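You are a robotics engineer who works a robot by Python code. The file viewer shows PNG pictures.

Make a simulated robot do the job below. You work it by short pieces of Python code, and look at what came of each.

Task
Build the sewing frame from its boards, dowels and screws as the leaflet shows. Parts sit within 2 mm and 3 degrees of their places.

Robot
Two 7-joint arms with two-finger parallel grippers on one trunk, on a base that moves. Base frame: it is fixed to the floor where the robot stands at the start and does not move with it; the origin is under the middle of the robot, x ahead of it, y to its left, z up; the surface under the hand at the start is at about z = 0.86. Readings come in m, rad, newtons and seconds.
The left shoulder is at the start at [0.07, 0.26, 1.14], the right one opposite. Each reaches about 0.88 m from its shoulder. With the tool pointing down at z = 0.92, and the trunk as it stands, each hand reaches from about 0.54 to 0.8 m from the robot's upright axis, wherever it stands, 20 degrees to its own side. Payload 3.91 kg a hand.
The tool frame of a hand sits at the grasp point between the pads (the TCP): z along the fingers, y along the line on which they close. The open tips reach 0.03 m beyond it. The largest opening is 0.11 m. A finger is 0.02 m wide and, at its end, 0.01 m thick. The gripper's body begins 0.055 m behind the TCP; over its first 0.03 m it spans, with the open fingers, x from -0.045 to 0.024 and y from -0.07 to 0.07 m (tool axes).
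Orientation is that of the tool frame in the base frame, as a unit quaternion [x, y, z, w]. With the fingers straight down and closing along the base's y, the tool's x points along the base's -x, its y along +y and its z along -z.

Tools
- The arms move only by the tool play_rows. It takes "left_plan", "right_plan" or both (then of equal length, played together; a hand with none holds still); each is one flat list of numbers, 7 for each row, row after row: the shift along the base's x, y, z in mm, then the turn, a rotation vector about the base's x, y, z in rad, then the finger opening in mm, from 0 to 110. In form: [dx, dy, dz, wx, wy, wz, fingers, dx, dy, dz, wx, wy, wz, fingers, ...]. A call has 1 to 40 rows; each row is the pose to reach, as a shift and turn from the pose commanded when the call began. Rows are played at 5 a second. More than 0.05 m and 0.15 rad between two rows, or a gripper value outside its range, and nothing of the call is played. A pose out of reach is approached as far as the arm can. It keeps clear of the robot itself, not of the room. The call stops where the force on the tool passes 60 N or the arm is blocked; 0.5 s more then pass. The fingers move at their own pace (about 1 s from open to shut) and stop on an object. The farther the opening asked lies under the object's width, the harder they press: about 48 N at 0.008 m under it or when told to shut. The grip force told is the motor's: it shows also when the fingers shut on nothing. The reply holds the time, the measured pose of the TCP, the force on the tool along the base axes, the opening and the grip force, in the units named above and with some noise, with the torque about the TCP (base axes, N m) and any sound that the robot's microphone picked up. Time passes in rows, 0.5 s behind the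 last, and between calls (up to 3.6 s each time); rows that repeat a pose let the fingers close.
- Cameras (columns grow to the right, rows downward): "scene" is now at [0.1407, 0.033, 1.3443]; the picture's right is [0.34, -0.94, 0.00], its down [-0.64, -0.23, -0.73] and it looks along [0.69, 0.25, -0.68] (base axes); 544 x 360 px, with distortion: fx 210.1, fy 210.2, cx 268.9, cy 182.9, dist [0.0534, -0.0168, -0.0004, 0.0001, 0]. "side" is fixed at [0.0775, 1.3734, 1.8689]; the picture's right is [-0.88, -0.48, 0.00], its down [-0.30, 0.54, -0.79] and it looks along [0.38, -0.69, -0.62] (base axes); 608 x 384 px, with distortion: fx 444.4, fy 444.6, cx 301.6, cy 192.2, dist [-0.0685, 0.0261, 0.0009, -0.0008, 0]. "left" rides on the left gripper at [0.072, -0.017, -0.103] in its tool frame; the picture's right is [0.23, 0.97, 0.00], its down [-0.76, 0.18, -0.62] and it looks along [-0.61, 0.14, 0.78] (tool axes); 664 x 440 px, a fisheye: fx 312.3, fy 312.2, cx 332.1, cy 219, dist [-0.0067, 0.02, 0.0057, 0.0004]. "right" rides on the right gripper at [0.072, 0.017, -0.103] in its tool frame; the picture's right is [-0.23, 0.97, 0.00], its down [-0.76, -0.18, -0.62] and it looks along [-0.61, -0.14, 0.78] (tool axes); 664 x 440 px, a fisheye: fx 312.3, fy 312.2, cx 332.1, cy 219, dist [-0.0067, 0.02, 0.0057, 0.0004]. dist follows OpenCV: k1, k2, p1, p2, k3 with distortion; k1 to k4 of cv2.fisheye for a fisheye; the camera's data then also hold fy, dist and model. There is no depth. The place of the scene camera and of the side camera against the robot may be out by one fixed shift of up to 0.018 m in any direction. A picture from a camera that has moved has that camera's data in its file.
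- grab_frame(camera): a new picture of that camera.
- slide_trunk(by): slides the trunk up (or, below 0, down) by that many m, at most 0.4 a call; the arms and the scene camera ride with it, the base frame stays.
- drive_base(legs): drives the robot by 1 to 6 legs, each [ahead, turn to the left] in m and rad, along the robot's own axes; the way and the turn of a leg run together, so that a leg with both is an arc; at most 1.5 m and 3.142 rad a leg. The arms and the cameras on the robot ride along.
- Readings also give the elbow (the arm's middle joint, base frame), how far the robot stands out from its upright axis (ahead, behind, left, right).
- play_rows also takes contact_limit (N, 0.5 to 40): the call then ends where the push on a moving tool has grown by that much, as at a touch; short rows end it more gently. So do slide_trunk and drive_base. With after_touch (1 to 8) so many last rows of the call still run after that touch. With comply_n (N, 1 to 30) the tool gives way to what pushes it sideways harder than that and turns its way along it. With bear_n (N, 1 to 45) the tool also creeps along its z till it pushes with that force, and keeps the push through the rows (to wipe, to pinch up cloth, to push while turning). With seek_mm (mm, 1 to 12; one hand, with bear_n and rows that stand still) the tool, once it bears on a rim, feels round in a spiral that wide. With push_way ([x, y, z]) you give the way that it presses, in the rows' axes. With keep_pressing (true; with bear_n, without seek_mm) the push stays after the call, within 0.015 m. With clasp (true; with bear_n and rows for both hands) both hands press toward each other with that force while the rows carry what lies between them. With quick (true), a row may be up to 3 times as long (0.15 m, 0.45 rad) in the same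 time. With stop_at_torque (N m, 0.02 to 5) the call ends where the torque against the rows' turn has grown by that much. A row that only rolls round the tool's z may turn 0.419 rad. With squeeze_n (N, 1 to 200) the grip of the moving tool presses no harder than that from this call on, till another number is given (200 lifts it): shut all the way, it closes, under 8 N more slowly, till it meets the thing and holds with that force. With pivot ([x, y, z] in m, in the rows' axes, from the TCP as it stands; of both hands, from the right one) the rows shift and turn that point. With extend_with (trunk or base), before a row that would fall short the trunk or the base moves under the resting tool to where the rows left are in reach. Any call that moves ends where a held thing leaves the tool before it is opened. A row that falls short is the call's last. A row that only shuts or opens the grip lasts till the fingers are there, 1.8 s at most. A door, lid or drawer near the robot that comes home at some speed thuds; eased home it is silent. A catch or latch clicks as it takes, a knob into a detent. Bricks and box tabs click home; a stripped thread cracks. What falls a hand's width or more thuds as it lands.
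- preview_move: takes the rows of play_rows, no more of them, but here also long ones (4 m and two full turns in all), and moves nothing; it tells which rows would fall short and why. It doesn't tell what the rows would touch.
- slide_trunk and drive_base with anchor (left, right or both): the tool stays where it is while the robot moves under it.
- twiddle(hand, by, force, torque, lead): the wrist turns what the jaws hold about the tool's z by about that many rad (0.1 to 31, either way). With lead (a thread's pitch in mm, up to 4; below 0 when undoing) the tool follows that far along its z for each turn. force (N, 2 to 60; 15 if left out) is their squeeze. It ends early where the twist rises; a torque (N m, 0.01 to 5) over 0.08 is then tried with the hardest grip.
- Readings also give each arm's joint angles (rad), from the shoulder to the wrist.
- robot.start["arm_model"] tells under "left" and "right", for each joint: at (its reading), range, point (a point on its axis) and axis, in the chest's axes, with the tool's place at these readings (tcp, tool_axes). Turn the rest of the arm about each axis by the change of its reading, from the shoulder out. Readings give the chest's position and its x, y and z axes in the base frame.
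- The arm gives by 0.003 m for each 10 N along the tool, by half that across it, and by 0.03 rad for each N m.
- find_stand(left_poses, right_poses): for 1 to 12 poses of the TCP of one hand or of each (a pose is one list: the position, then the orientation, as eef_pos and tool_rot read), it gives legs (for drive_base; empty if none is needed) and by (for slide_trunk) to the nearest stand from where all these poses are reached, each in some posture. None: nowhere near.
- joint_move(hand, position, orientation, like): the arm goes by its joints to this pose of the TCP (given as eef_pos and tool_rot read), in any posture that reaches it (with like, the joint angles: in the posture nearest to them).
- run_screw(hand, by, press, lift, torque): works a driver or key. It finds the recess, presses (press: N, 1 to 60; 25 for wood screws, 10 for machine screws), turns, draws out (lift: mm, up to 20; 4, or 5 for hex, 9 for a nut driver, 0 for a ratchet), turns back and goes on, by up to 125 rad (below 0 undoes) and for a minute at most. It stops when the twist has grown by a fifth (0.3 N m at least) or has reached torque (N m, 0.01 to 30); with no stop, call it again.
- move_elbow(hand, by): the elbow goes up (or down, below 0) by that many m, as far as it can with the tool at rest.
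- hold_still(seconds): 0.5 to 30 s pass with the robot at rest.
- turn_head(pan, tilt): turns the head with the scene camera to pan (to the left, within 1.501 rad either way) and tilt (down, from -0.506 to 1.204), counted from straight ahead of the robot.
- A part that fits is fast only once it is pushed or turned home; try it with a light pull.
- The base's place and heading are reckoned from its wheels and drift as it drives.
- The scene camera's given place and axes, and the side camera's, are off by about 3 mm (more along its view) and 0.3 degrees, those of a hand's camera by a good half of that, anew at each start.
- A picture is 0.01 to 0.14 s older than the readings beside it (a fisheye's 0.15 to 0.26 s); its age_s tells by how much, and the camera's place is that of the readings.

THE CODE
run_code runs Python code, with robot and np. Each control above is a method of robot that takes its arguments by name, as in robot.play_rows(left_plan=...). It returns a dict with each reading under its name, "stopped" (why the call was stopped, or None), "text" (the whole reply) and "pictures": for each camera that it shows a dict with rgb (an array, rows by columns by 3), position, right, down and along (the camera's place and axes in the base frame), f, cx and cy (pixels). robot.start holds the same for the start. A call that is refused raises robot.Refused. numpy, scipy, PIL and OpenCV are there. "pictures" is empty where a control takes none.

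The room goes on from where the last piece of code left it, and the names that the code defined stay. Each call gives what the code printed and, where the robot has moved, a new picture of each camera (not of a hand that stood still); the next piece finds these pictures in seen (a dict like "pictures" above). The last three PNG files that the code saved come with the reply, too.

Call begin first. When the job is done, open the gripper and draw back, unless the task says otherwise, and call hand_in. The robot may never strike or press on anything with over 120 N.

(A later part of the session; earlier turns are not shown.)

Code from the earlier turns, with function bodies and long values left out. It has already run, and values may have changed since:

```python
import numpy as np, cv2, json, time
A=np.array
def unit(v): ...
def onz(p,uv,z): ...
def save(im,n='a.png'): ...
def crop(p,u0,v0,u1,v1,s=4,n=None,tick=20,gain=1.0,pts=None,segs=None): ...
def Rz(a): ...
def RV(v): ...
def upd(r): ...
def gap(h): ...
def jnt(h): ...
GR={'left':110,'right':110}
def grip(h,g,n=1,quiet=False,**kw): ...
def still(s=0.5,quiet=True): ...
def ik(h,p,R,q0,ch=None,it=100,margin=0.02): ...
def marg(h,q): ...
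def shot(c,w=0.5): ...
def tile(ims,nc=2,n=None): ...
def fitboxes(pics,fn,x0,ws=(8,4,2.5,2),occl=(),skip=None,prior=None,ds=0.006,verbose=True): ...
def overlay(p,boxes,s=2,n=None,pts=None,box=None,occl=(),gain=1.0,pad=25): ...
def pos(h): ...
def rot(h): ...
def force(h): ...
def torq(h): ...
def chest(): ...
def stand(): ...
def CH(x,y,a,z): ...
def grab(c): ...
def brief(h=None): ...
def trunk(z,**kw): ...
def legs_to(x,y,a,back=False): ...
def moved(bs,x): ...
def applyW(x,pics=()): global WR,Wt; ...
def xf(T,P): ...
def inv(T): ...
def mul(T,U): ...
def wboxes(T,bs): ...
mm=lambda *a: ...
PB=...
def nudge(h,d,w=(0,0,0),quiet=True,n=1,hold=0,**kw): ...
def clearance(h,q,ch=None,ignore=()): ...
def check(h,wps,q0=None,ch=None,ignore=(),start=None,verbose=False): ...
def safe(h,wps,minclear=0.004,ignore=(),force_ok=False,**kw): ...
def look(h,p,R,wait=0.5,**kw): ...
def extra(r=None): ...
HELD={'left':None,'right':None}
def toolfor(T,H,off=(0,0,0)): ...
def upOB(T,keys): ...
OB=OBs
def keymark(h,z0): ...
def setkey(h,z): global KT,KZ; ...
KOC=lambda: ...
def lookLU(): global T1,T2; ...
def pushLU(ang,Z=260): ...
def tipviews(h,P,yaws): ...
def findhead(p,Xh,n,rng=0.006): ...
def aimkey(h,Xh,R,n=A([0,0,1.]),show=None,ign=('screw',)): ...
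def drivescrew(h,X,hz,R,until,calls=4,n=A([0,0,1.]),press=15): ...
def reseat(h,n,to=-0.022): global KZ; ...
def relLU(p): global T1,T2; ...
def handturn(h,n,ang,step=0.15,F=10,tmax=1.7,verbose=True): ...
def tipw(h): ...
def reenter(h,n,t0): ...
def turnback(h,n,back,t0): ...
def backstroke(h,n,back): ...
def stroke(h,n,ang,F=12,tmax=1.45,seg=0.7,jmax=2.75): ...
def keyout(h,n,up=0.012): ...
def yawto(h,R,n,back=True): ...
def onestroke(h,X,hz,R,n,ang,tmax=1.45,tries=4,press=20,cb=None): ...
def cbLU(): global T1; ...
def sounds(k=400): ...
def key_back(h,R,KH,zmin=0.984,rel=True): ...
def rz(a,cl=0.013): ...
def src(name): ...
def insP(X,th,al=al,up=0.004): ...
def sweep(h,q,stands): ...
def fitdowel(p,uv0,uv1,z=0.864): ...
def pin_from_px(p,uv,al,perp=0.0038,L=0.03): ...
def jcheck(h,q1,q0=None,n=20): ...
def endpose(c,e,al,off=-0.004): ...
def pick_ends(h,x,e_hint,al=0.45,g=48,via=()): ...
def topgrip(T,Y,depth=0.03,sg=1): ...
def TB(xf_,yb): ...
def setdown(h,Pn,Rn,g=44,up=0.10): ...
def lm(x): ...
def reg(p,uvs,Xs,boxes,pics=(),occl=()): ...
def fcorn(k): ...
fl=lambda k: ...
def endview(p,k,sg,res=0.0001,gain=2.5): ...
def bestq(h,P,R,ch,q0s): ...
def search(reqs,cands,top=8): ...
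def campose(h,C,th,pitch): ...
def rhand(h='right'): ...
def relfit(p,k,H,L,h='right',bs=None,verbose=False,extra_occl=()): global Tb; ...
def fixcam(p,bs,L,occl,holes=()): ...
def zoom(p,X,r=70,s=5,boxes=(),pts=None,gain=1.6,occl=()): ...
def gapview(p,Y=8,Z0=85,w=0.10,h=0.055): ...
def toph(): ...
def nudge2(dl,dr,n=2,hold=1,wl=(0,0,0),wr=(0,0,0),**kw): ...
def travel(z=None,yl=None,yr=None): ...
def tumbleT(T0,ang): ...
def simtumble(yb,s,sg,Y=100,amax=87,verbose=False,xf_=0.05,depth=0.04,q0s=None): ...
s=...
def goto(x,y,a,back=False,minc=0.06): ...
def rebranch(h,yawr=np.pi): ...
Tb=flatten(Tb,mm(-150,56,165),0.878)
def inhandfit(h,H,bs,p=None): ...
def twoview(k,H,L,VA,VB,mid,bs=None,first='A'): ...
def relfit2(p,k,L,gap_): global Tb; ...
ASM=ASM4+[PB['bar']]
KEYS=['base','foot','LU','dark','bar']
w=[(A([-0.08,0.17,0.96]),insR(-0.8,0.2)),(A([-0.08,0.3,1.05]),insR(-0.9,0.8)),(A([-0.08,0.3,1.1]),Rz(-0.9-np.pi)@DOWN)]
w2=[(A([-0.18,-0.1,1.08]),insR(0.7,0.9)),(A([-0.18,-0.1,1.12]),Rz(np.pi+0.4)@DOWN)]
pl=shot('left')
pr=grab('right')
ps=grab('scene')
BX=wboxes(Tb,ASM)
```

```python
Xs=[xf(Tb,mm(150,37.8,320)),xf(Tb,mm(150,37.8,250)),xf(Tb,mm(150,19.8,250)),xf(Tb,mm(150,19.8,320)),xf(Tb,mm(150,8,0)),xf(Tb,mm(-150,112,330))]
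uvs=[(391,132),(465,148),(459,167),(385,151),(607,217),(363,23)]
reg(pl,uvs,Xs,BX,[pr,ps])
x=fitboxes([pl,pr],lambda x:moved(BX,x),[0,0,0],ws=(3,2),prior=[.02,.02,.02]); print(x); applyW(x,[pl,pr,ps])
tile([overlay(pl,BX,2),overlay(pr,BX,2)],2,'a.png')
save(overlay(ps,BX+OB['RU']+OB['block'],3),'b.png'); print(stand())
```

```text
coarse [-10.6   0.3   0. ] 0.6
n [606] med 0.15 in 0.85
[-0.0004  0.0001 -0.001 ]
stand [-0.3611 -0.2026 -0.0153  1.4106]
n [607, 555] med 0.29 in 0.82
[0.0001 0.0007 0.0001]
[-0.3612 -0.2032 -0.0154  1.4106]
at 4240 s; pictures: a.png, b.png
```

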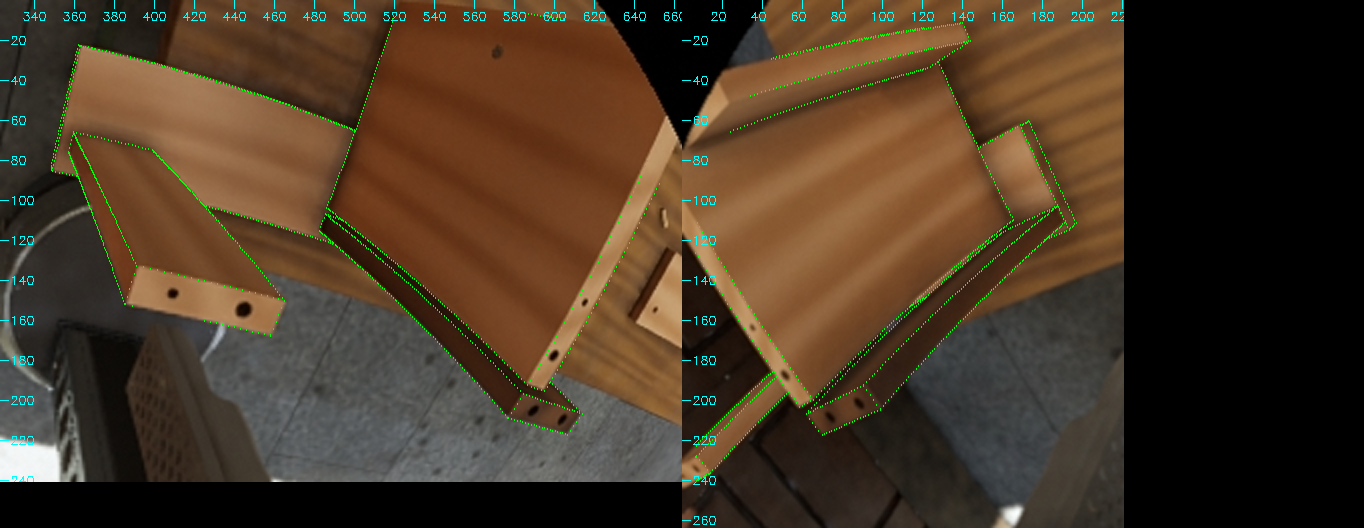

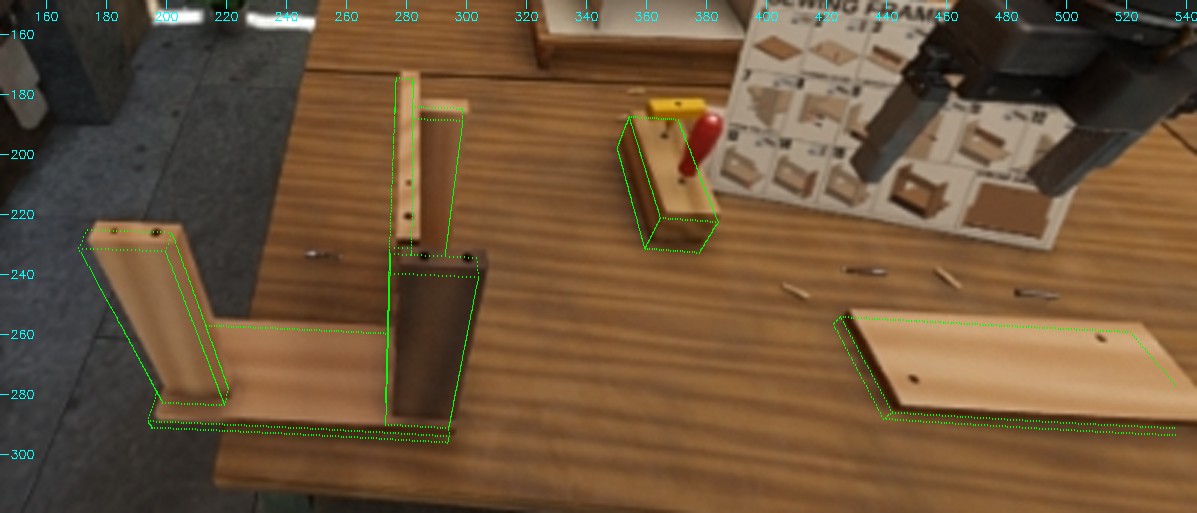

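```python
src('clearance'); src('grip'); src('sethold'); src('nudge')
safe('left',[(A([0.0,0.25,1.33]),rot('left'))])
s=stand().copy(); s[3]=1.33
def simt(T0,s,q0,Y=100,amax=87,depth=0.04,sg=1):
    G=topgrip(T0,Y,depth,sg); H=mul(inv(G),T0); ch=CH(*s); q=q0
    for a in np.deg2rad(np.linspace(0,amax,13)):
        T=tumbleT(T0,a); upOB(T,KEYS)
        P,R=toolfor(T,H); q,e=ik('right',P,R,q,ch,60,0.01)
        c,el=clearance('right',q,ch,('base',)); print(round(np.rad2deg(a)),np.round(P,3),np.round(q,2),'%.3f'%e,c,np.round(el,2),round(marg('right',q).min(),2))
    upOB(T0,KEYS)
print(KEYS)
simt(Tb,s,A(jnt('right')))
```

```text
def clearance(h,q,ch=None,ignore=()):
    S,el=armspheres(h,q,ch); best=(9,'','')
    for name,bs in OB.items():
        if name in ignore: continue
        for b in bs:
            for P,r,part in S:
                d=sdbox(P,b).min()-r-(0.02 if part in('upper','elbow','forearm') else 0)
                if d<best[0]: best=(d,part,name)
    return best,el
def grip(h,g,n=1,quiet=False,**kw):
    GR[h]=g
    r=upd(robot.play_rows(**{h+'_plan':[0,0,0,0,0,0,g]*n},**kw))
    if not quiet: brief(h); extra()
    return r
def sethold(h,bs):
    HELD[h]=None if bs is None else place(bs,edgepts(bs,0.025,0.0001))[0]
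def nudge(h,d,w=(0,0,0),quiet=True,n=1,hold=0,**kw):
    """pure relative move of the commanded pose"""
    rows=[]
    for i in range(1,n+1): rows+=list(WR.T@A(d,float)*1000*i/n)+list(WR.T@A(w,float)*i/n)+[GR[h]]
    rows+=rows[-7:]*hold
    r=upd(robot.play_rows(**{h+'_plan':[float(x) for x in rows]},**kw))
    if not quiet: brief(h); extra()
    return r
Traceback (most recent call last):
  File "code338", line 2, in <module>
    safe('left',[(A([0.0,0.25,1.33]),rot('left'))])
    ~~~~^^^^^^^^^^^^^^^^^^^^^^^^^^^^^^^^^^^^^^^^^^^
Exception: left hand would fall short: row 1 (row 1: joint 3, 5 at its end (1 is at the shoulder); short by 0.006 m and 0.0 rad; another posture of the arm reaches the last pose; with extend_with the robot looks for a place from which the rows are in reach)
at 4240 s; pictures: scene, side
```

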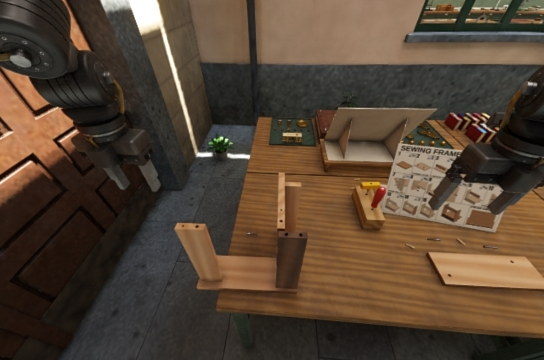

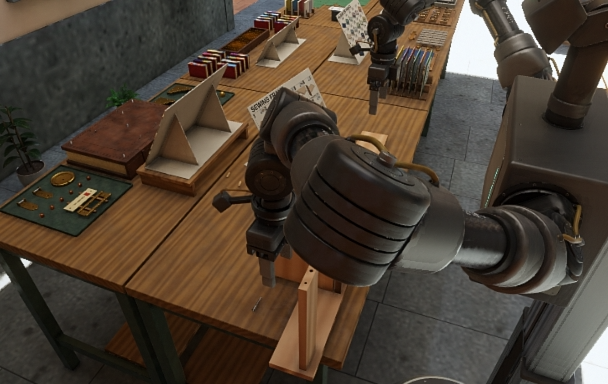

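```python
safe('left',[(A([0.08,0.27,1.31]),rot('left'))])
s=stand().copy(); s[3]=1.33
def simt(T0,s,q0,Y=100,amax=87,depth=0.04,sg=1):
    G=topgrip(T0,Y,depth,sg); H=mul(inv(G),T0); ch=CH(*s); q=q0
    for a in np.deg2rad(np.linspace(0,amax,13)):
        T=tumbleT(T0,a); upOB(T,KEYS)
        P,R=toolfor(T,H); q,e=ik('right',P,R,q,ch,60,0.01)
        c,el=clearance('right',q,ch,('base',)); print(round(np.rad2deg(a)),np.round(P,3),np.round(q,2),'%.3f'%e,c,np.round(el,2),round(marg('right',q).min(),2))
    upOB(T0,KEYS)
print(KEYS, HELD)
simt(Tb,s,A(jnt('right')))
```

```text
left p [0.0785 0.2712 1.3108] z [ 0.002 -0.008 -1.   ] x [ 1.    -0.015  0.002] gap 0.0595 0.1 F [-0.6 -0.9  0. ] T [-0.03  0.02  0.  ] j [ 2.56  1.02 -2.42  1.88 -1.47  0.45 -0.89]
['base', 'foot', 'LU', 'dark', 'bar'] {'left': None, 'right': None}
0 [ 0.147 -0.191  1.139] [ 2.05 -0.12 -2.07  1.54 -1.02  0.49  0.05] 0.000 (np.float64(0.03282094755650331), 'body', 'dark') [ 0.04 -0.4   1.49] 0.28
7 [ 0.148 -0.227  1.144] [ 2.04  0.07 -2.04  1.68 -0.95  0.42  0.04] 0.000 (np.float64(0.03274563098935913), 'body', 'dark') [ 0.05 -0.47  1.49] 0.47
15 [ 0.149 -0.263  1.145] [ 2.02  0.25 -2.03  1.79 -0.88  0.37 -0.01] 0.000 (np.float64(0.03275457074582806), 'body', 'dark') [ 0.05 -0.53  1.48] 0.54
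22 [ 0.15  -0.298  1.142] [ 1.98  0.41 -2.03  1.85 -0.8   0.34 -0.09] 0.000 (np.float64(0.03275832470519209), 'body', 'dark') [ 0.04 -0.6   1.46] 0.53
29 [ 0.151 -0.334  1.134] [ 1.94  0.57 -2.04  1.88 -0.72  0.35 -0.2 ] 0.000 (np.float64(0.03276069338857826), 'body', 'dark') [ 0.02 -0.65  1.44] 0.52
36 [ 0.152 -0.367  1.121] [ 1.88  0.71 -2.06  1.88 -0.63  0.39 -0.32] 0.000 (np.float64(0.03276045203805319), 'body', 'dark') [-0.   -0.69  1.41] 0.51
44 [ 0.153 -0.399  1.105] [ 1.81  0.82 -2.07  1.84 -0.55  0.47 -0.44] 0.000 (np.float64(0.032755317185957596), 'body', 'dark') [-0.03 -0.73  1.38] 0.5
51 [ 0.154 -0.429  1.084] [ 1.72  0.9  -2.08  1.77 -0.45  0.58 -0.54] 0.000 (np.float64(0.03274486511909526), 'body', 'dark') [-0.04 -0.75  1.35] 0.49
58 [ 0.155 -0.456  1.06 ] [ 1.61  0.95 -2.07  1.67 -0.34  0.72 -0.62] 0.000 (np.float64(0.03273092698983125), 'body', 'dark') [-0.06 -0.76  1.32] 0.49
65 [ 0.156 -0.479  1.033] [ 1.47  0.97 -2.05  1.54 -0.22  0.88 -0.67] 0.000 (np.float64(0.032710789158349234), 'body', 'dark') [-0.06 -0.76  1.29] 0.51
72 [ 0.156 -0.499  1.003] [ 1.31  0.95 -1.99  1.37 -0.08  1.05 -0.67] 0.000 (np.float64(0.032669494916348456), 'body', 'dark') [-0.07 -0.76  1.25] 0.57
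80 [ 0.157 -0.515  0.971] [ 1.11  0.89 -1.87  1.16  0.05  1.24 -0.64] 0.000 (np.float64(0.03282027444910769), 'body', 'dark') [-0.07 -0.74  1.21] 0.7
87 [ 0.157 -0.527  0.937] [ 0.91  0.78 -1.69  0.89  0.13  1.47 -0.62] 0.000 (np.float64(-0.0027456949928657166), 'forearm', 'RU') [-0.07 -0.71  1.15] 0.54
at 4242 s; pictures: scene, left, side
```

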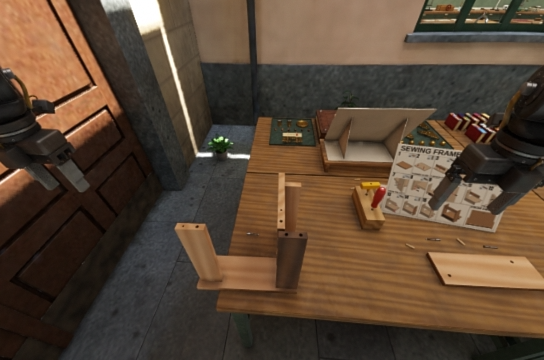

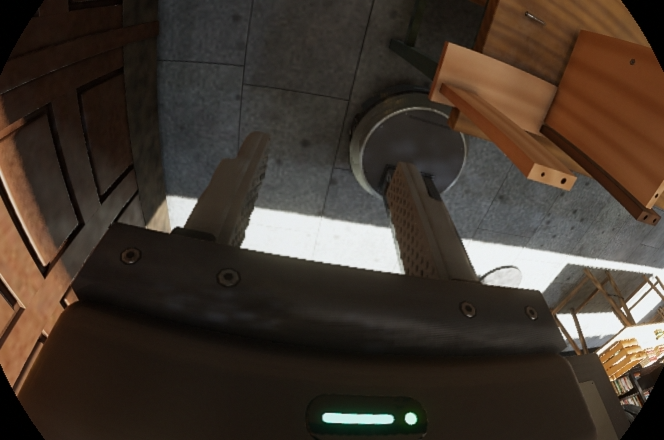

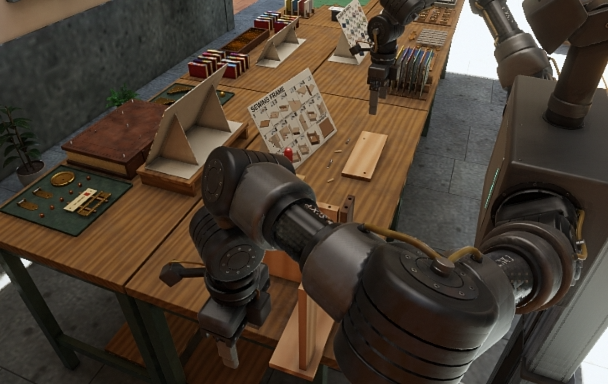

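```python
h='right'
G=topgrip(Tb,100,0.04,1)
GR['right']=60
safe('right',[(A([G[0][0],G[0][1],1.32]),G[1])])
trunk(1.33)
pr=look('right',G[0]+A([0,0,0.09]),G[1]); brief('right')
BX=wboxes(Tb,ASM)
save(overlay(pr,BX,2),'a.png')
```

```text
right p [ 0.147  -0.1886  1.3201] z [-0.004  0.    -1.   ] x [ 0.999  0.033 -0.004] gap 0.0599 0.1 F [-0.5  0.1  0. ] T [ 0.01 -0.02  0.  ] j [ 2.23 -0.11 -2.02  1.47 -1.11  0.7  -0.02]
stand [-0.3635 -0.2025 -0.0154  1.3292] None
right p [ 0.1465 -0.1895  1.228 ] z [ 0.004 -0.006 -1.   ] x [0.999 0.033 0.004] gap 0.0599 0.0 F [ 0.2  0.2 -0.2] T [ 0.02 -0.    0.  ] j [ 2.21 -0.11 -2.02  1.49 -1.1   0.67 -0.01]
at 4248 s; pictures: scene, right, left, side, a.png
```

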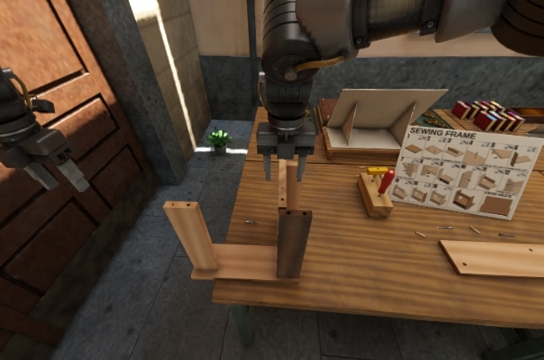

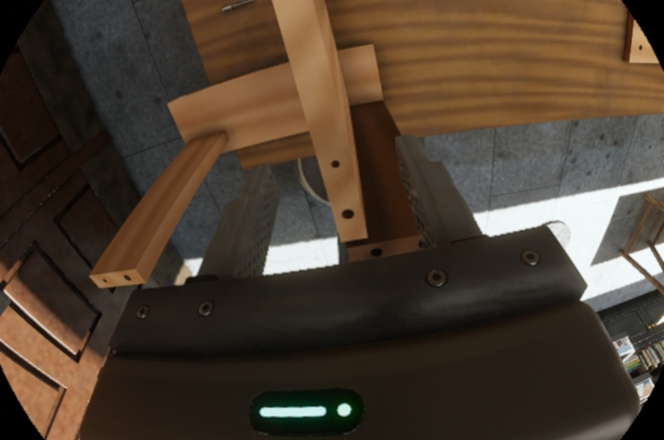

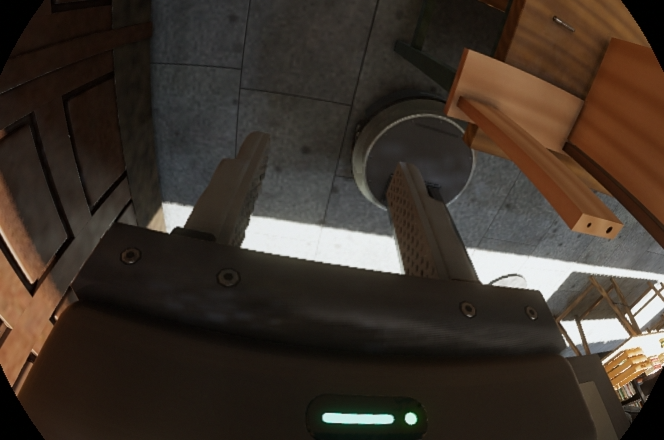

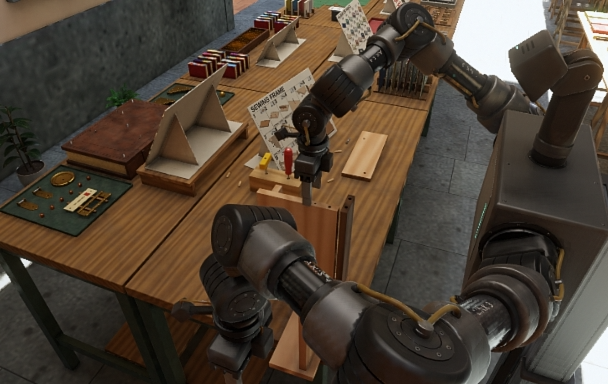

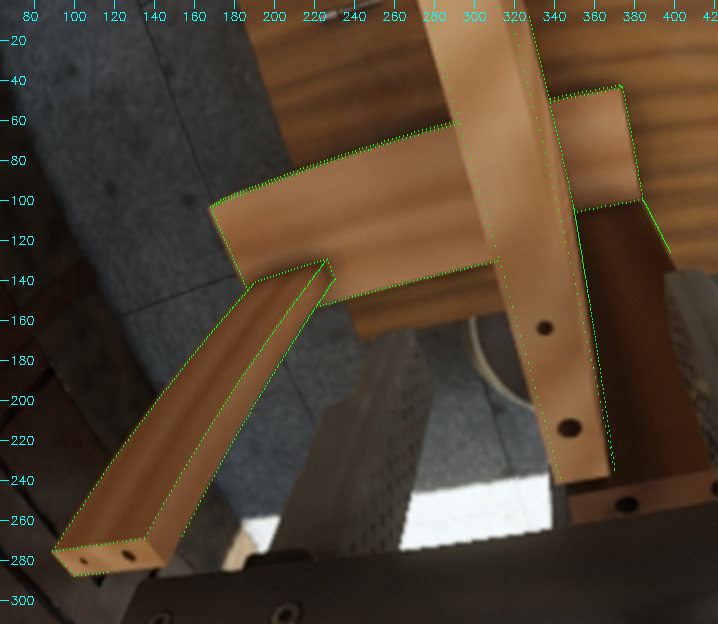

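```python
Tz=xf(Tb,mm(150,0,0))[2]
for uv in [(335,164),(347.5,214)]:
    P=onz(pr,uv,Tz); print(np.round(xf(inv(Tb),P)*1000,1))
x=fitboxes([pr],lambda x:moved(wboxes(Tb,[PB['base']]),x),[0,0,0],ws=(5,3,2),prior=[.002,.02,.01],occl=wboxes(Tb,[PB['dark']])); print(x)
src('moved')
```

```text
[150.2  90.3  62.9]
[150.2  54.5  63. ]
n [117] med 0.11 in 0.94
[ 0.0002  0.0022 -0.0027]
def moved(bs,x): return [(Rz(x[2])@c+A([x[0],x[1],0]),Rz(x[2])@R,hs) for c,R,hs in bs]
at 4248 s; pictures: none, as the robot has not moved
```

```python
Tb=(Tb[0]+A([0,0.0018,0]),Tb[1]); upOB(Tb,KEYS)
G=topgrip(Tb,100,0.04,1)
r=safe('right',[(G[0]+A([0,0,0.06]),G[1]),G],ignore=('base',),contact_limit=6); print(r['stopped'])
grip('right',30); grip('right',0,3,squeeze_n=200); r=still(0.6); brief('right')
pr=grab('right'); save(overlay(pr,wboxes(Tb,ASM),2,box=(0,0,664,440)),'a.png')
```

```text
right p [ 0.1491 -0.1899  1.1397] z [-0.004  0.    -1.   ] x [ 0.999  0.033 -0.004] gap 0.0599 0.1 F [-0.4 -0.5  0.2] T [0.01 0.02 0.  ] j [ 2.04 -0.11 -2.06  1.52 -1.05  0.49  0.03]
None
right p [ 0.1485 -0.1909  1.1393] z [-0.004  0.    -1.   ] x [ 0.999  0.033 -0.004] gap 0.0298 0.1 F [0.1 0.1 0.3] T [ 0.02 -0.   -0.01] j [ 2.04 -0.11 -2.06  1.53 -1.05  0.49  0.04]
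right p [ 0.1485 -0.1905  1.1394] z [-0.006 -0.004 -1.   ] x [ 0.999  0.033 -0.006] gap 0.018 48.7 F [-0.6  1.5  0.3] T [-0.09 -0.01 -0.04] j [ 2.04 -0.11 -2.06  1.52 -1.05  0.5   0.04]
right p [ 0.1485 -0.1906  1.1394] z [-0.006 -0.004 -1.   ] x [ 0.999  0.033 -0.006] gap 0.018 48.0 F [-0.7  2.4  0.2] T [-0.09 -0.03 -0.09] j [ 2.04 -0.11 -2.06  1.52 -1.05  0.49  0.04]
at 4254 s; pictures: scene, right, side, a.png
```

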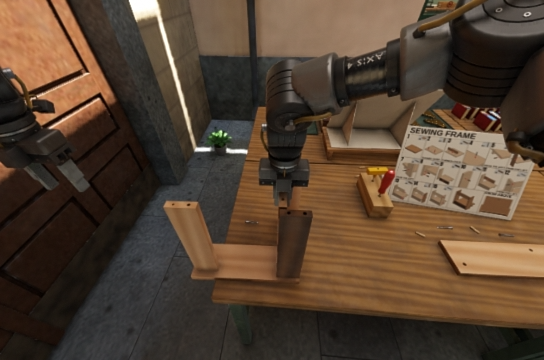

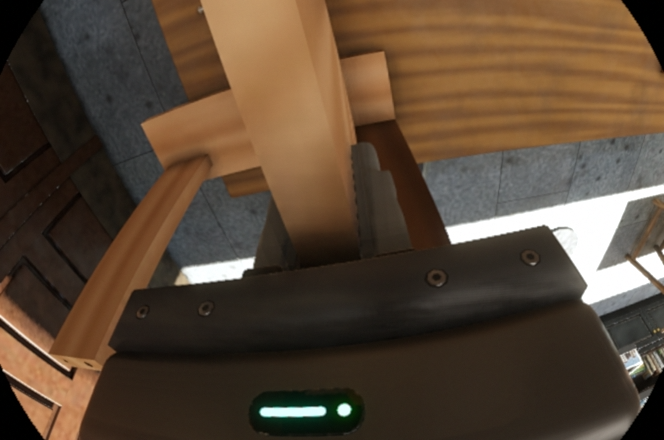

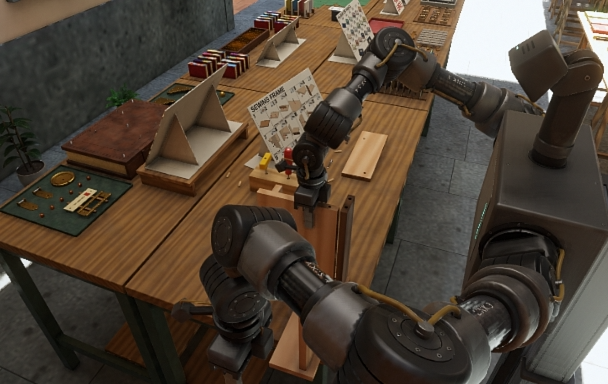

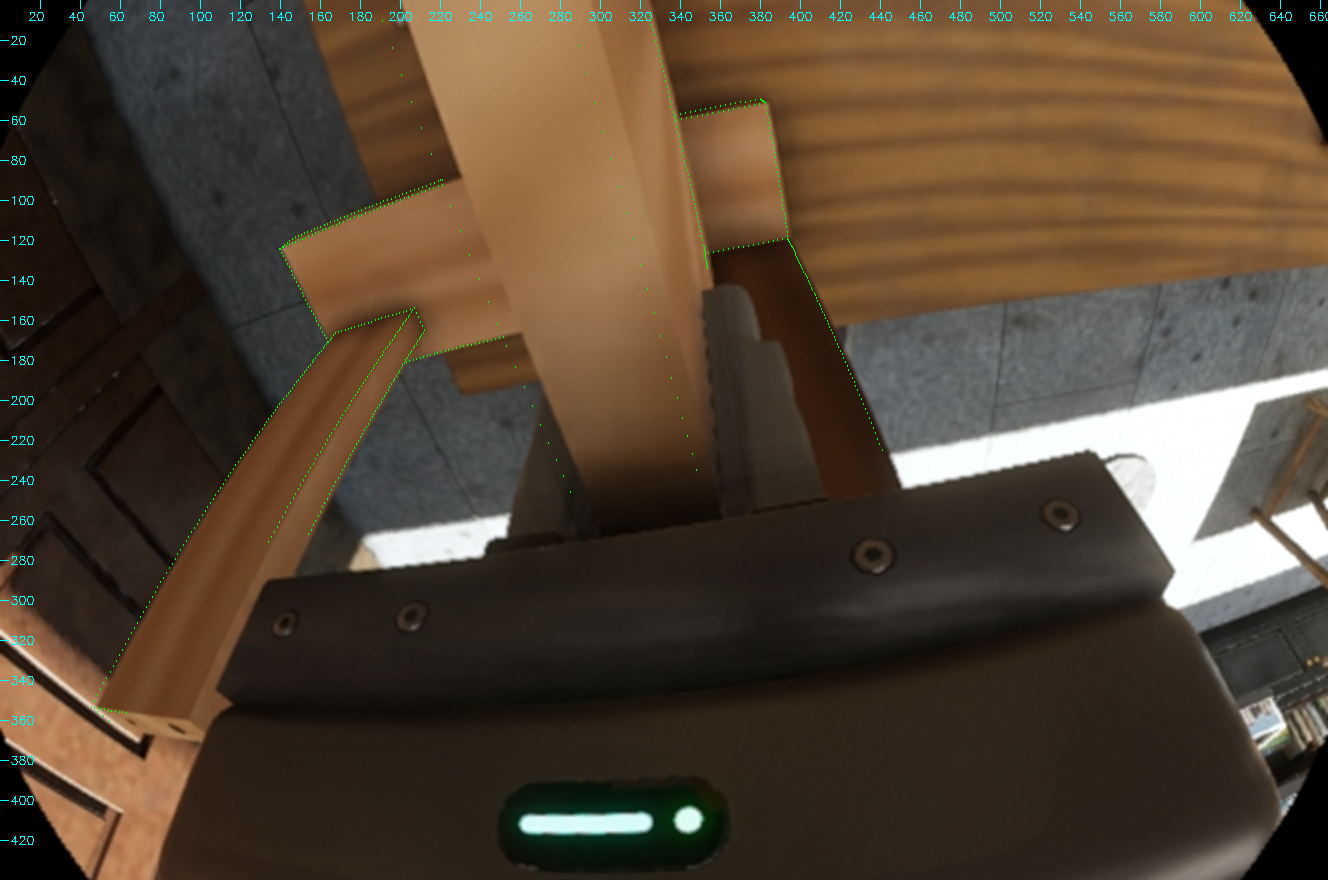

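```python
src('turn_about')
T0=Tb; cP=xf(T0,mm(-168,56,0)); cP[2]=0.86; axP=unit(T0[1][:,1]*A([1,1,0]))
Hg=mul(inv((pos('right'),rot('right'))),T0)
def tumble_by(h,c,ax,dang,step=0.03,**kw):
    n=int(np.ceil(abs(dang)/step)); P=pos(h); rows=[]
    for i in range(1,n+1):
        w=ax*dang*i/n; d=c+RV(w)@(P-c)-P
        rows+=list(WR.T@d*1000)+list(WR.T@w)+[GR[h]]
    rows+=rows[-7:]*2
    r=upd(robot.play_rows(**{h+'_plan':[float(x) for x in rows]},**kw)); brief(h); extra(); return r
ang=0
for d in (4,8):
    r=tumble_by('right',cP,axP,np.deg2rad(d),0.02); ang+=d; print(ang,r['stopped'])
pr=grab('right'); Tn=mul((pos('right'),rot('right')),Hg); print(xf(Tn,mm(-168,0,0)),xf(Tn,mm(-168,112,0)))
save(overlay(pr,wboxes(Tn,ASM),2,box=(0,0,664,440)),'a.png')
```

```text
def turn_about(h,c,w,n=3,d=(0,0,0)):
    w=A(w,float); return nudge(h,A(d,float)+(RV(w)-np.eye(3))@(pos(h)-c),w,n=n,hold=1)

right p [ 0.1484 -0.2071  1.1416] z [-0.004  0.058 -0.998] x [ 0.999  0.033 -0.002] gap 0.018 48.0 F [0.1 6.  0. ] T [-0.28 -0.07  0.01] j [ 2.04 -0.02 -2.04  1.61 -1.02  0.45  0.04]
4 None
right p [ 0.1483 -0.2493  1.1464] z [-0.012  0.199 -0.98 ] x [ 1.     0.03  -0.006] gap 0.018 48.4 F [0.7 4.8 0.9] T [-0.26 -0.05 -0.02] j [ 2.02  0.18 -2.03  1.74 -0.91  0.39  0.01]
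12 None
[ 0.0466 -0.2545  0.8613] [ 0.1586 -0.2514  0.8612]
at 4258 s; pictures: scene, right, side, a.png
```

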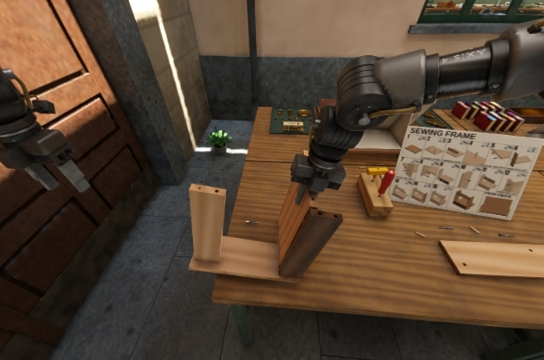

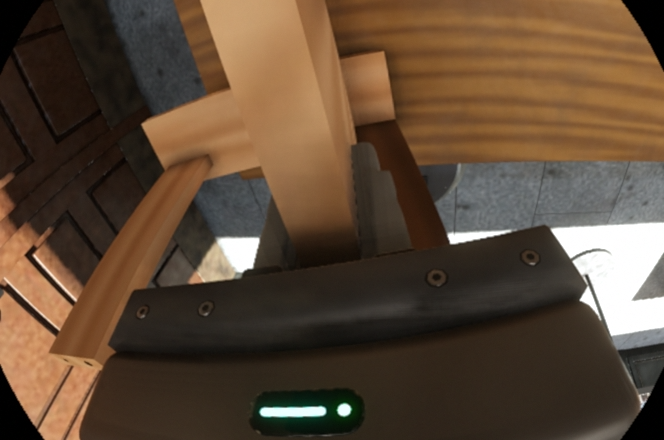

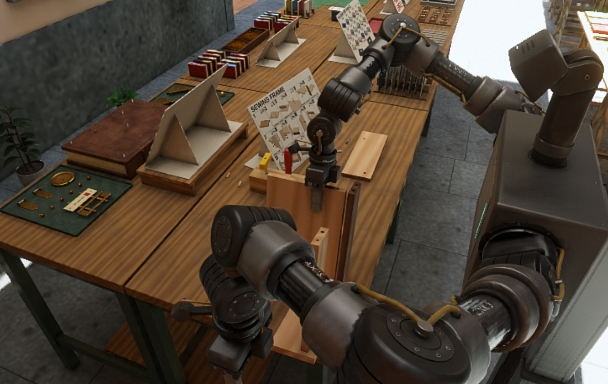

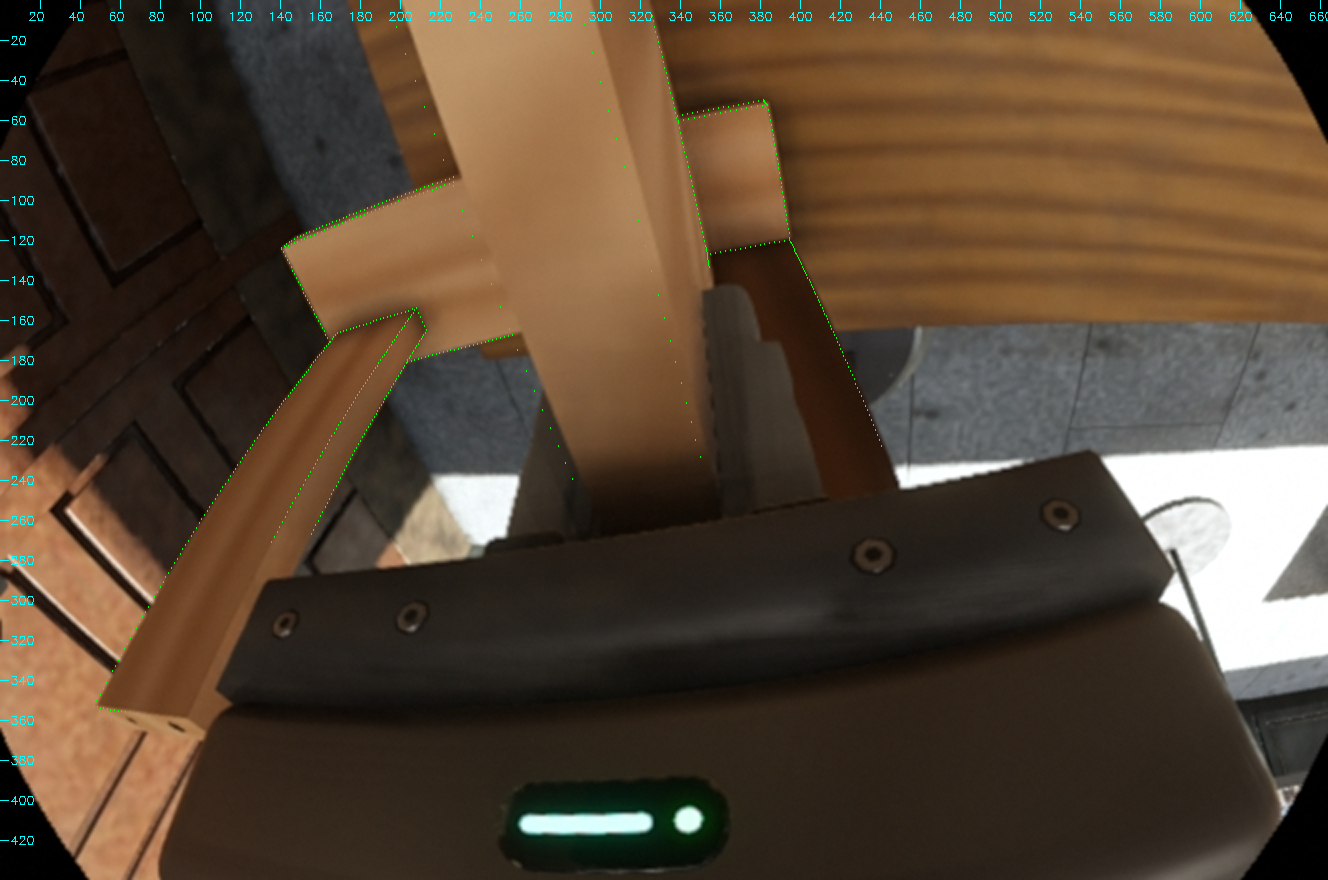

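```python
for d in (15,15,15,15):
    r=tumble_by('right',cP,axP,np.deg2rad(d),0.025); ang+=d; print(ang,r['stopped'])
    Tn=mul((pos('right'),rot('right')),Hg); print('   ',np.round(xf(Tn,mm(-168,0,0)),4),np.round(xf(Tn,mm(-168,112,0)),4))
    if r['stopped'] or np.linalg.norm(force('right'))>18: break
pr=grab('right'); save(overlay(pr,wboxes(Tn,ASM),2,box=(0,0,664,440)),'a.png')
```

```text
right p [ 0.1517 -0.3232  1.1358] z [-0.02   0.447 -0.894] x [ 0.999  0.033 -0.006] gap 0.018 47.9 F [0.2 2.4 0.5] T [-0.09  0.17 -0.08] j [ 1.94  0.53 -2.02  1.87 -0.76  0.35 -0.18]
27 None
    [ 0.0477 -0.2545  0.8599] [ 0.1597 -0.2512  0.8597]
right p [ 0.1536 -0.3938  1.1094] z [-0.027  0.668 -0.744] x [ 0.999  0.033 -0.006] gap 0.018 48.1 F [-0.3 -0.4 -0.2] T [-0.03 -0.01  0.17] j [ 1.82  0.8  -2.06  1.84 -0.57  0.46 -0.42]
42 None
    [ 0.0473 -0.2544  0.8625] [ 0.1593 -0.2512  0.8622]
right p [ 0.1574 -0.4546  1.0631] z [-0.031  0.841 -0.541] x [ 0.999  0.034 -0.004] gap 0.018 49.0 F [-0.4 -2.1 -1.8] T [ 0.13 -0.    0.12] j [ 1.61  0.95 -2.05  1.67 -0.38  0.71 -0.62]
57 None
    [ 0.0495 -0.2551  0.8626] [ 0.1615 -0.2518  0.8623]
right p [ 0.158  -0.4994  1.0018] z [-0.035  0.953 -0.301] x [ 0.999  0.036 -0.004] gap 0.018 48.2 F [-0.3 -2.5 -3.8] T [0.49 0.06 0.04] j [ 1.29  0.95 -1.96  1.36 -0.13  1.06 -0.7 ]
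72 None
    [ 0.0485 -0.2543  0.8617] [ 0.1605 -0.251   0.8613]
at 4269 s; pictures: scene, right, side, a.png
```

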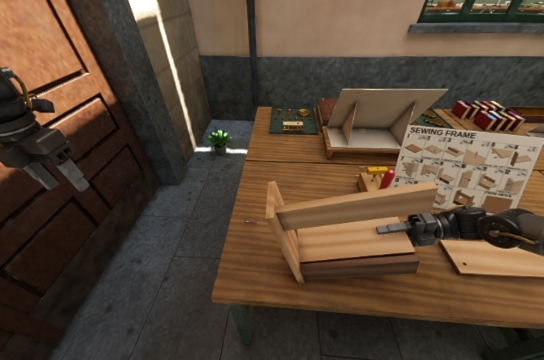

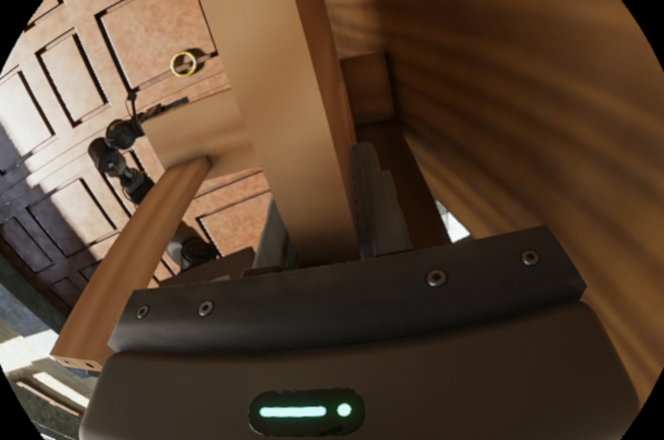

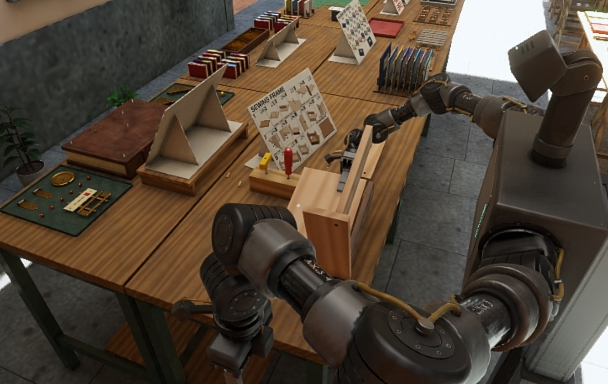

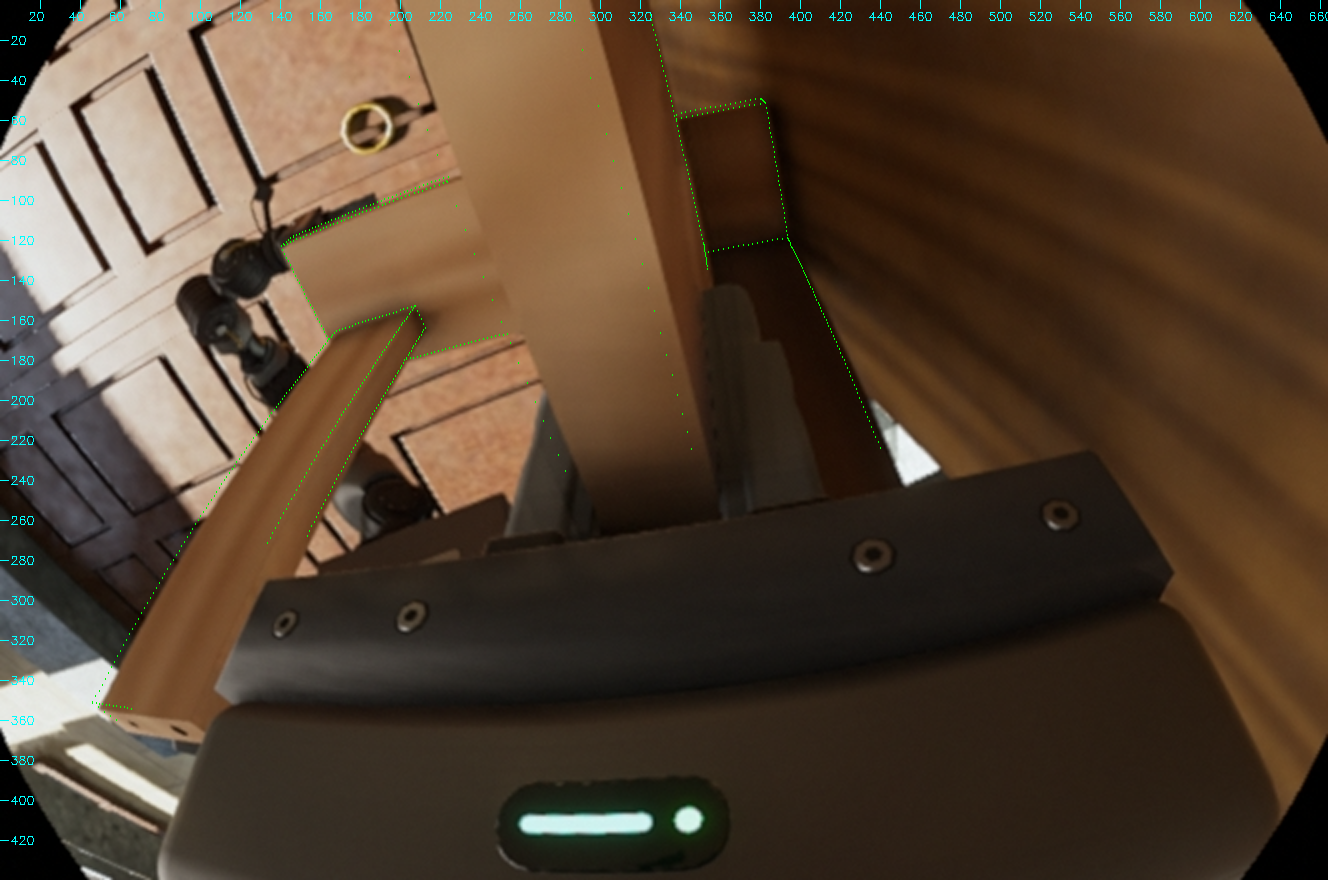

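```python
for d in (7,5):
    r=tumble_by('right',cP,axP,np.deg2rad(d),0.02); ang+=d; print(ang,r['stopped'])
    Tn=mul((pos('right'),rot('right')),Hg); upOB(Tn,KEYS); print('   ',np.round(xf(Tn,mm(-168,0,0)),4),np.round(xf(Tn,mm(150,8,0)),4),clearance('right',A(jnt('right')),chest(),('base',)))
    if r['stopped'] or np.linalg.norm(force('right'))>18: break
ps=grab('scene'); save(crop(ps,250,150,544,330,s=4,gain=1.3),'a.png')
```

```text
right p [ 0.1573 -0.5159  0.969 ] z [-0.035  0.983 -0.179] x [ 0.999  0.035 -0.004] gap 0.018 48.1 F [-0.5 -3.  -5.6] T [ 0.39 -0.03  0.04] j [ 1.11  0.89 -1.84  1.16 -0.02  1.25 -0.69]
79 None
    [ 0.0476 -0.2551  0.8612] [ 0.065  -0.5677  0.9176] ((np.float64(0.03696196891528491), 'body', 'dark'), array([-0.0694, -0.7437,  1.2057]))
right p [ 0.1581 -0.5242  0.9454] z [-0.035  0.995 -0.09 ] x [ 0.999  0.035 -0.004] gap 0.018 48.1 F [-0.  -3.4 -6.2] T [ 0.44 -0.03 -0.01] j [ 0.98  0.83 -1.73  0.98  0.02  1.4  -0.69]
84 None
    [ 0.0483 -0.2548  0.8617] [ 0.0656 -0.5711  0.8899] ((np.float64(0.015249619773727307), 'forearm', 'RU'), array([-0.0711, -0.7264,  1.1686]))
at 4272 s; pictures: scene, right, side, a.png
```

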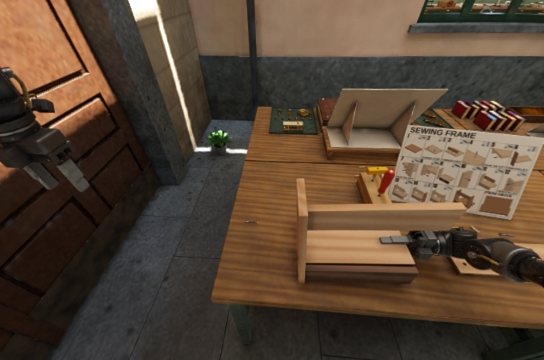

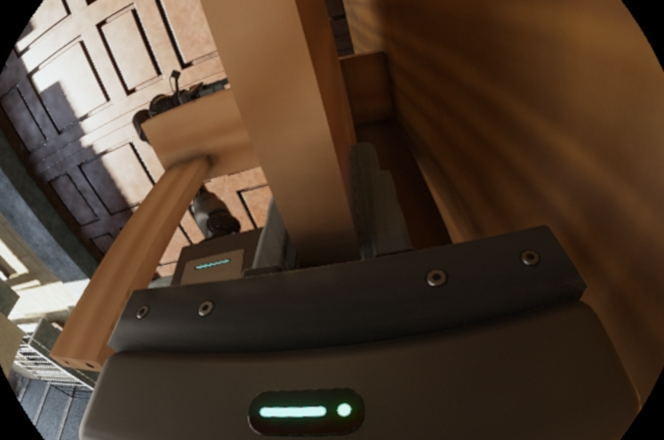

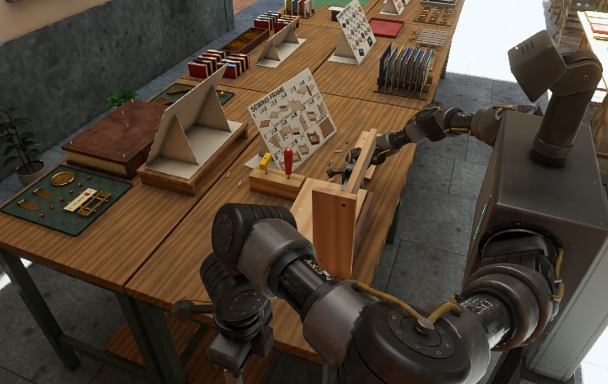

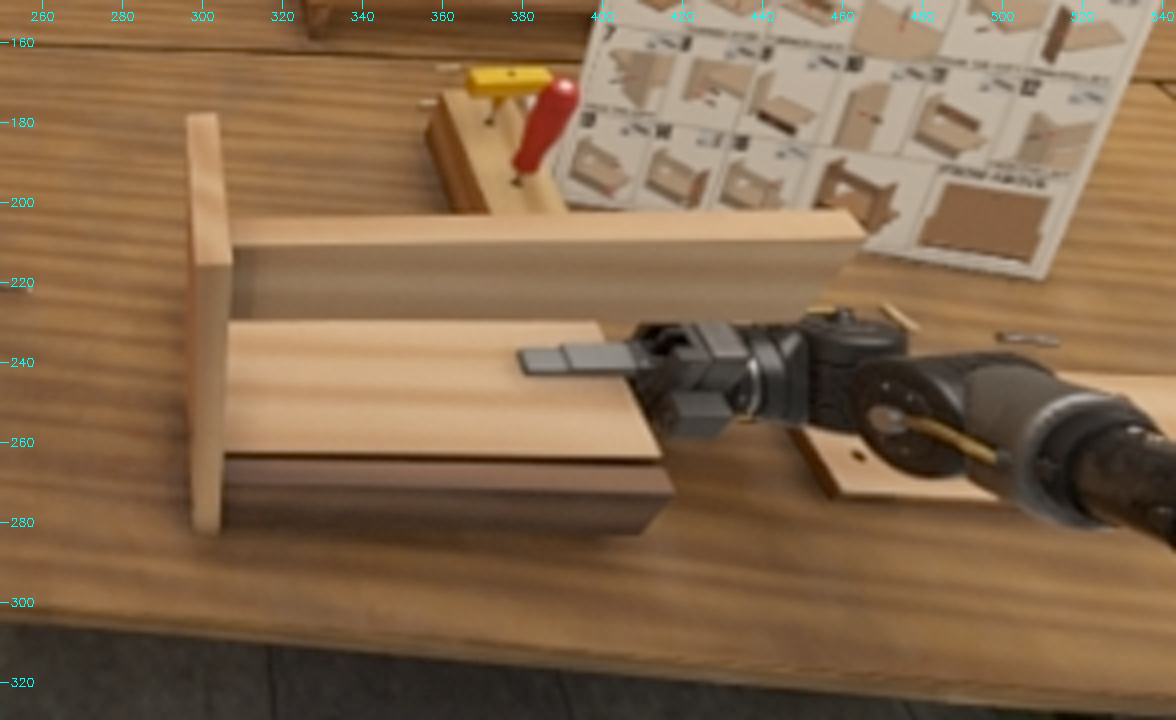

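```python
r=tumble_by('right',cP,axP,np.deg2rad(1.5),0.02); ang+=1.5
Tn=mul((pos('right'),rot('right')),Hg); print(np.round(xf(Tn,mm(150,8,0)),4))
PT=(pos('right').copy(),rot('right').copy()); QT=A(jnt('right'))
def open_steps(h,gs):
    for g in gs:
        r=grip(h,g,1,quiet=True); print(g,round(gap(h)*1000,1),np.round(force(h),1),np.round(torq(h),2),r['stopped'],[l for l in r['text'].split('\n') if 'ound' in l or 'thud' in l])
open_steps('right',[19,23,27,31,35,39,43,47,51,55,59,63,67,71,75])
```

```text
right p [ 0.1577 -0.5263  0.9388] z [-0.035  0.997 -0.069] x [ 0.999  0.035 -0.003] gap 0.018 48.3 F [-0.2 -4.  -5.9] T [ 0.39 -0.04  0.11] j [ 0.94  0.8  -1.7   0.92  0.03  1.45 -0.69]
[ 0.0652 -0.5721  0.8823]
19 19.8 [ 0.  -2.3 -7.2] [ 0.28 -0.03  0.  ] None []
23 23.7 [-0.1 -2.3 -7.4] [0.28 0.01 0.01] None []
27 28.3 [-0.  -1.9 -7.7] [0.27 0.05 0.  ] None []
31 31.9 [-0.2 -2.3 -7.4] [ 0.24 -0.02  0.02] None []
35 35.8 [ 0.1 -2.1 -7.2] [ 0.25 -0.    0.02] None []
39 39.4 [-0.1 -2.4 -7.2] [0.24 0.01 0.01] None []
43 44.3 [ 0.6 -2.  -6.7] [ 0.27 -0.03  0.02] None []
47 46.9 [ 0.4  0.2 -3.1] [ 0.11 -0.03  0.03] None []
51 51.3 [ 0.  -0.3 -0.6] [ 0.02 -0.02 -0.02] None []
55 55.1 [0.2 0.1 0.1] [-0.02 -0.02  0.02] None []
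59 59.1 [-0.1  0.   0.1] [0.03 0.01 0.01] None []
63 63.1 [-0.4  0.   0.1] [ 0.01 -0.04  0.04] None []
67 67.0 [ 0.1  0.1 -0.1] [0.02 0.01 0.01] None []
71 71.4 [ 0.1  0.4 -0.3] [-0.05 -0.02 -0.01] None []
75 75.2 [ 0.2  0.2 -0.1] [-0.03  0.    0.  ] None []
at 4286 s; pictures: scene, right, side
```

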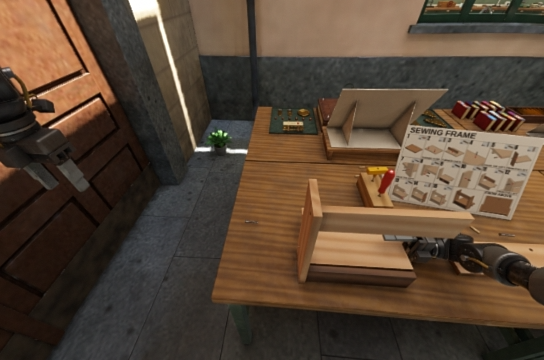

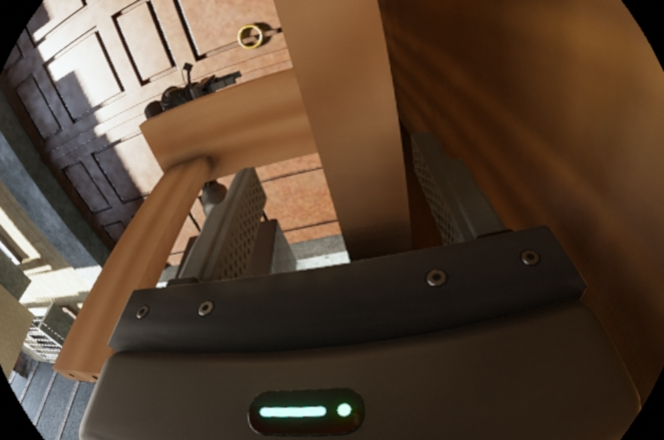

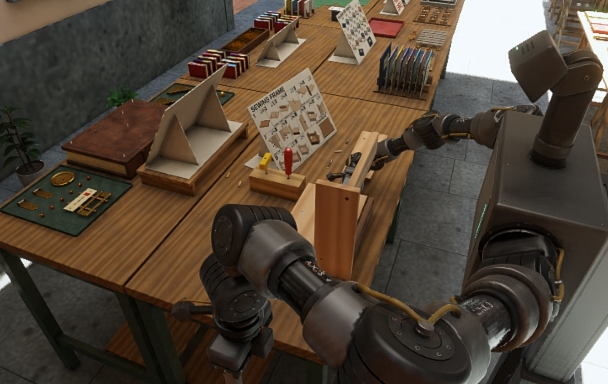

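```python
TN=tumbleT(T0,np.pi/2); TN=(TN[0]*A([1,1,0])+A([0,0,0.86]),Rz(np.arctan2(TN[1][1,1],TN[1][0,1]))@A([[0,1.,0],[-1,0,0],[0,0,1]]))
upOB(TN,KEYS); print(TN)
grip('right',90,quiet=True); nudge('right',[0,0,0.006]); grip('right',106,quiet=True); nudge('right',[0,0,0.008],quiet=False)
pr=shot('right'); save(overlay(pr,wboxes(TN,ASM),2,box=(0,0,664,440)),'a.png')
P,R=pos('right'),rot('right')
w=[(P-R[:,2]*0.085,R),(P-R[:,2]*0.10+A([0,0,0.06]),RV(axP*-0.3)@R)]
print(check('right',w[:1]),check('right',w))
```

```text
(array([ 0.054, -0.422,  0.86 ]), array([[ 0.0316,  0.9995,  0.    ],
       [-0.9995,  0.0316,  0.    ],
       [ 0.    ,  0.    ,  1.    ]]))
right p [ 0.1581 -0.5238  0.9535] z [-0.032  0.996 -0.08 ] x [ 0.999  0.032 -0.004] gap 0.1063 0.0 F [-0.5 -0.2  0.1] T [ 0.01  0.03 -0.01] j [ 0.98  0.84 -1.71  1.    0.02  1.4  -0.68]
{'clear': 0.019, 'part': 'forearm', 'what': 'RU', 'err': 0.0, 'elbow': 1.165, 'q': array([ 0.97,  0.81, -1.7 ,  0.67,  0.02,  1.7 , -0.68]), 'tight': []} {'clear': 0.019, 'part': 'forearm', 'what': 'RU', 'err': 0.0, 'elbow': 1.165, 'q': array([ 1.45,  1.  , -2.22,  1.11,  0.02,  1.35, -0.64]), 'tight': []}
at 4289 s; pictures: scene, right, side, a.png
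```

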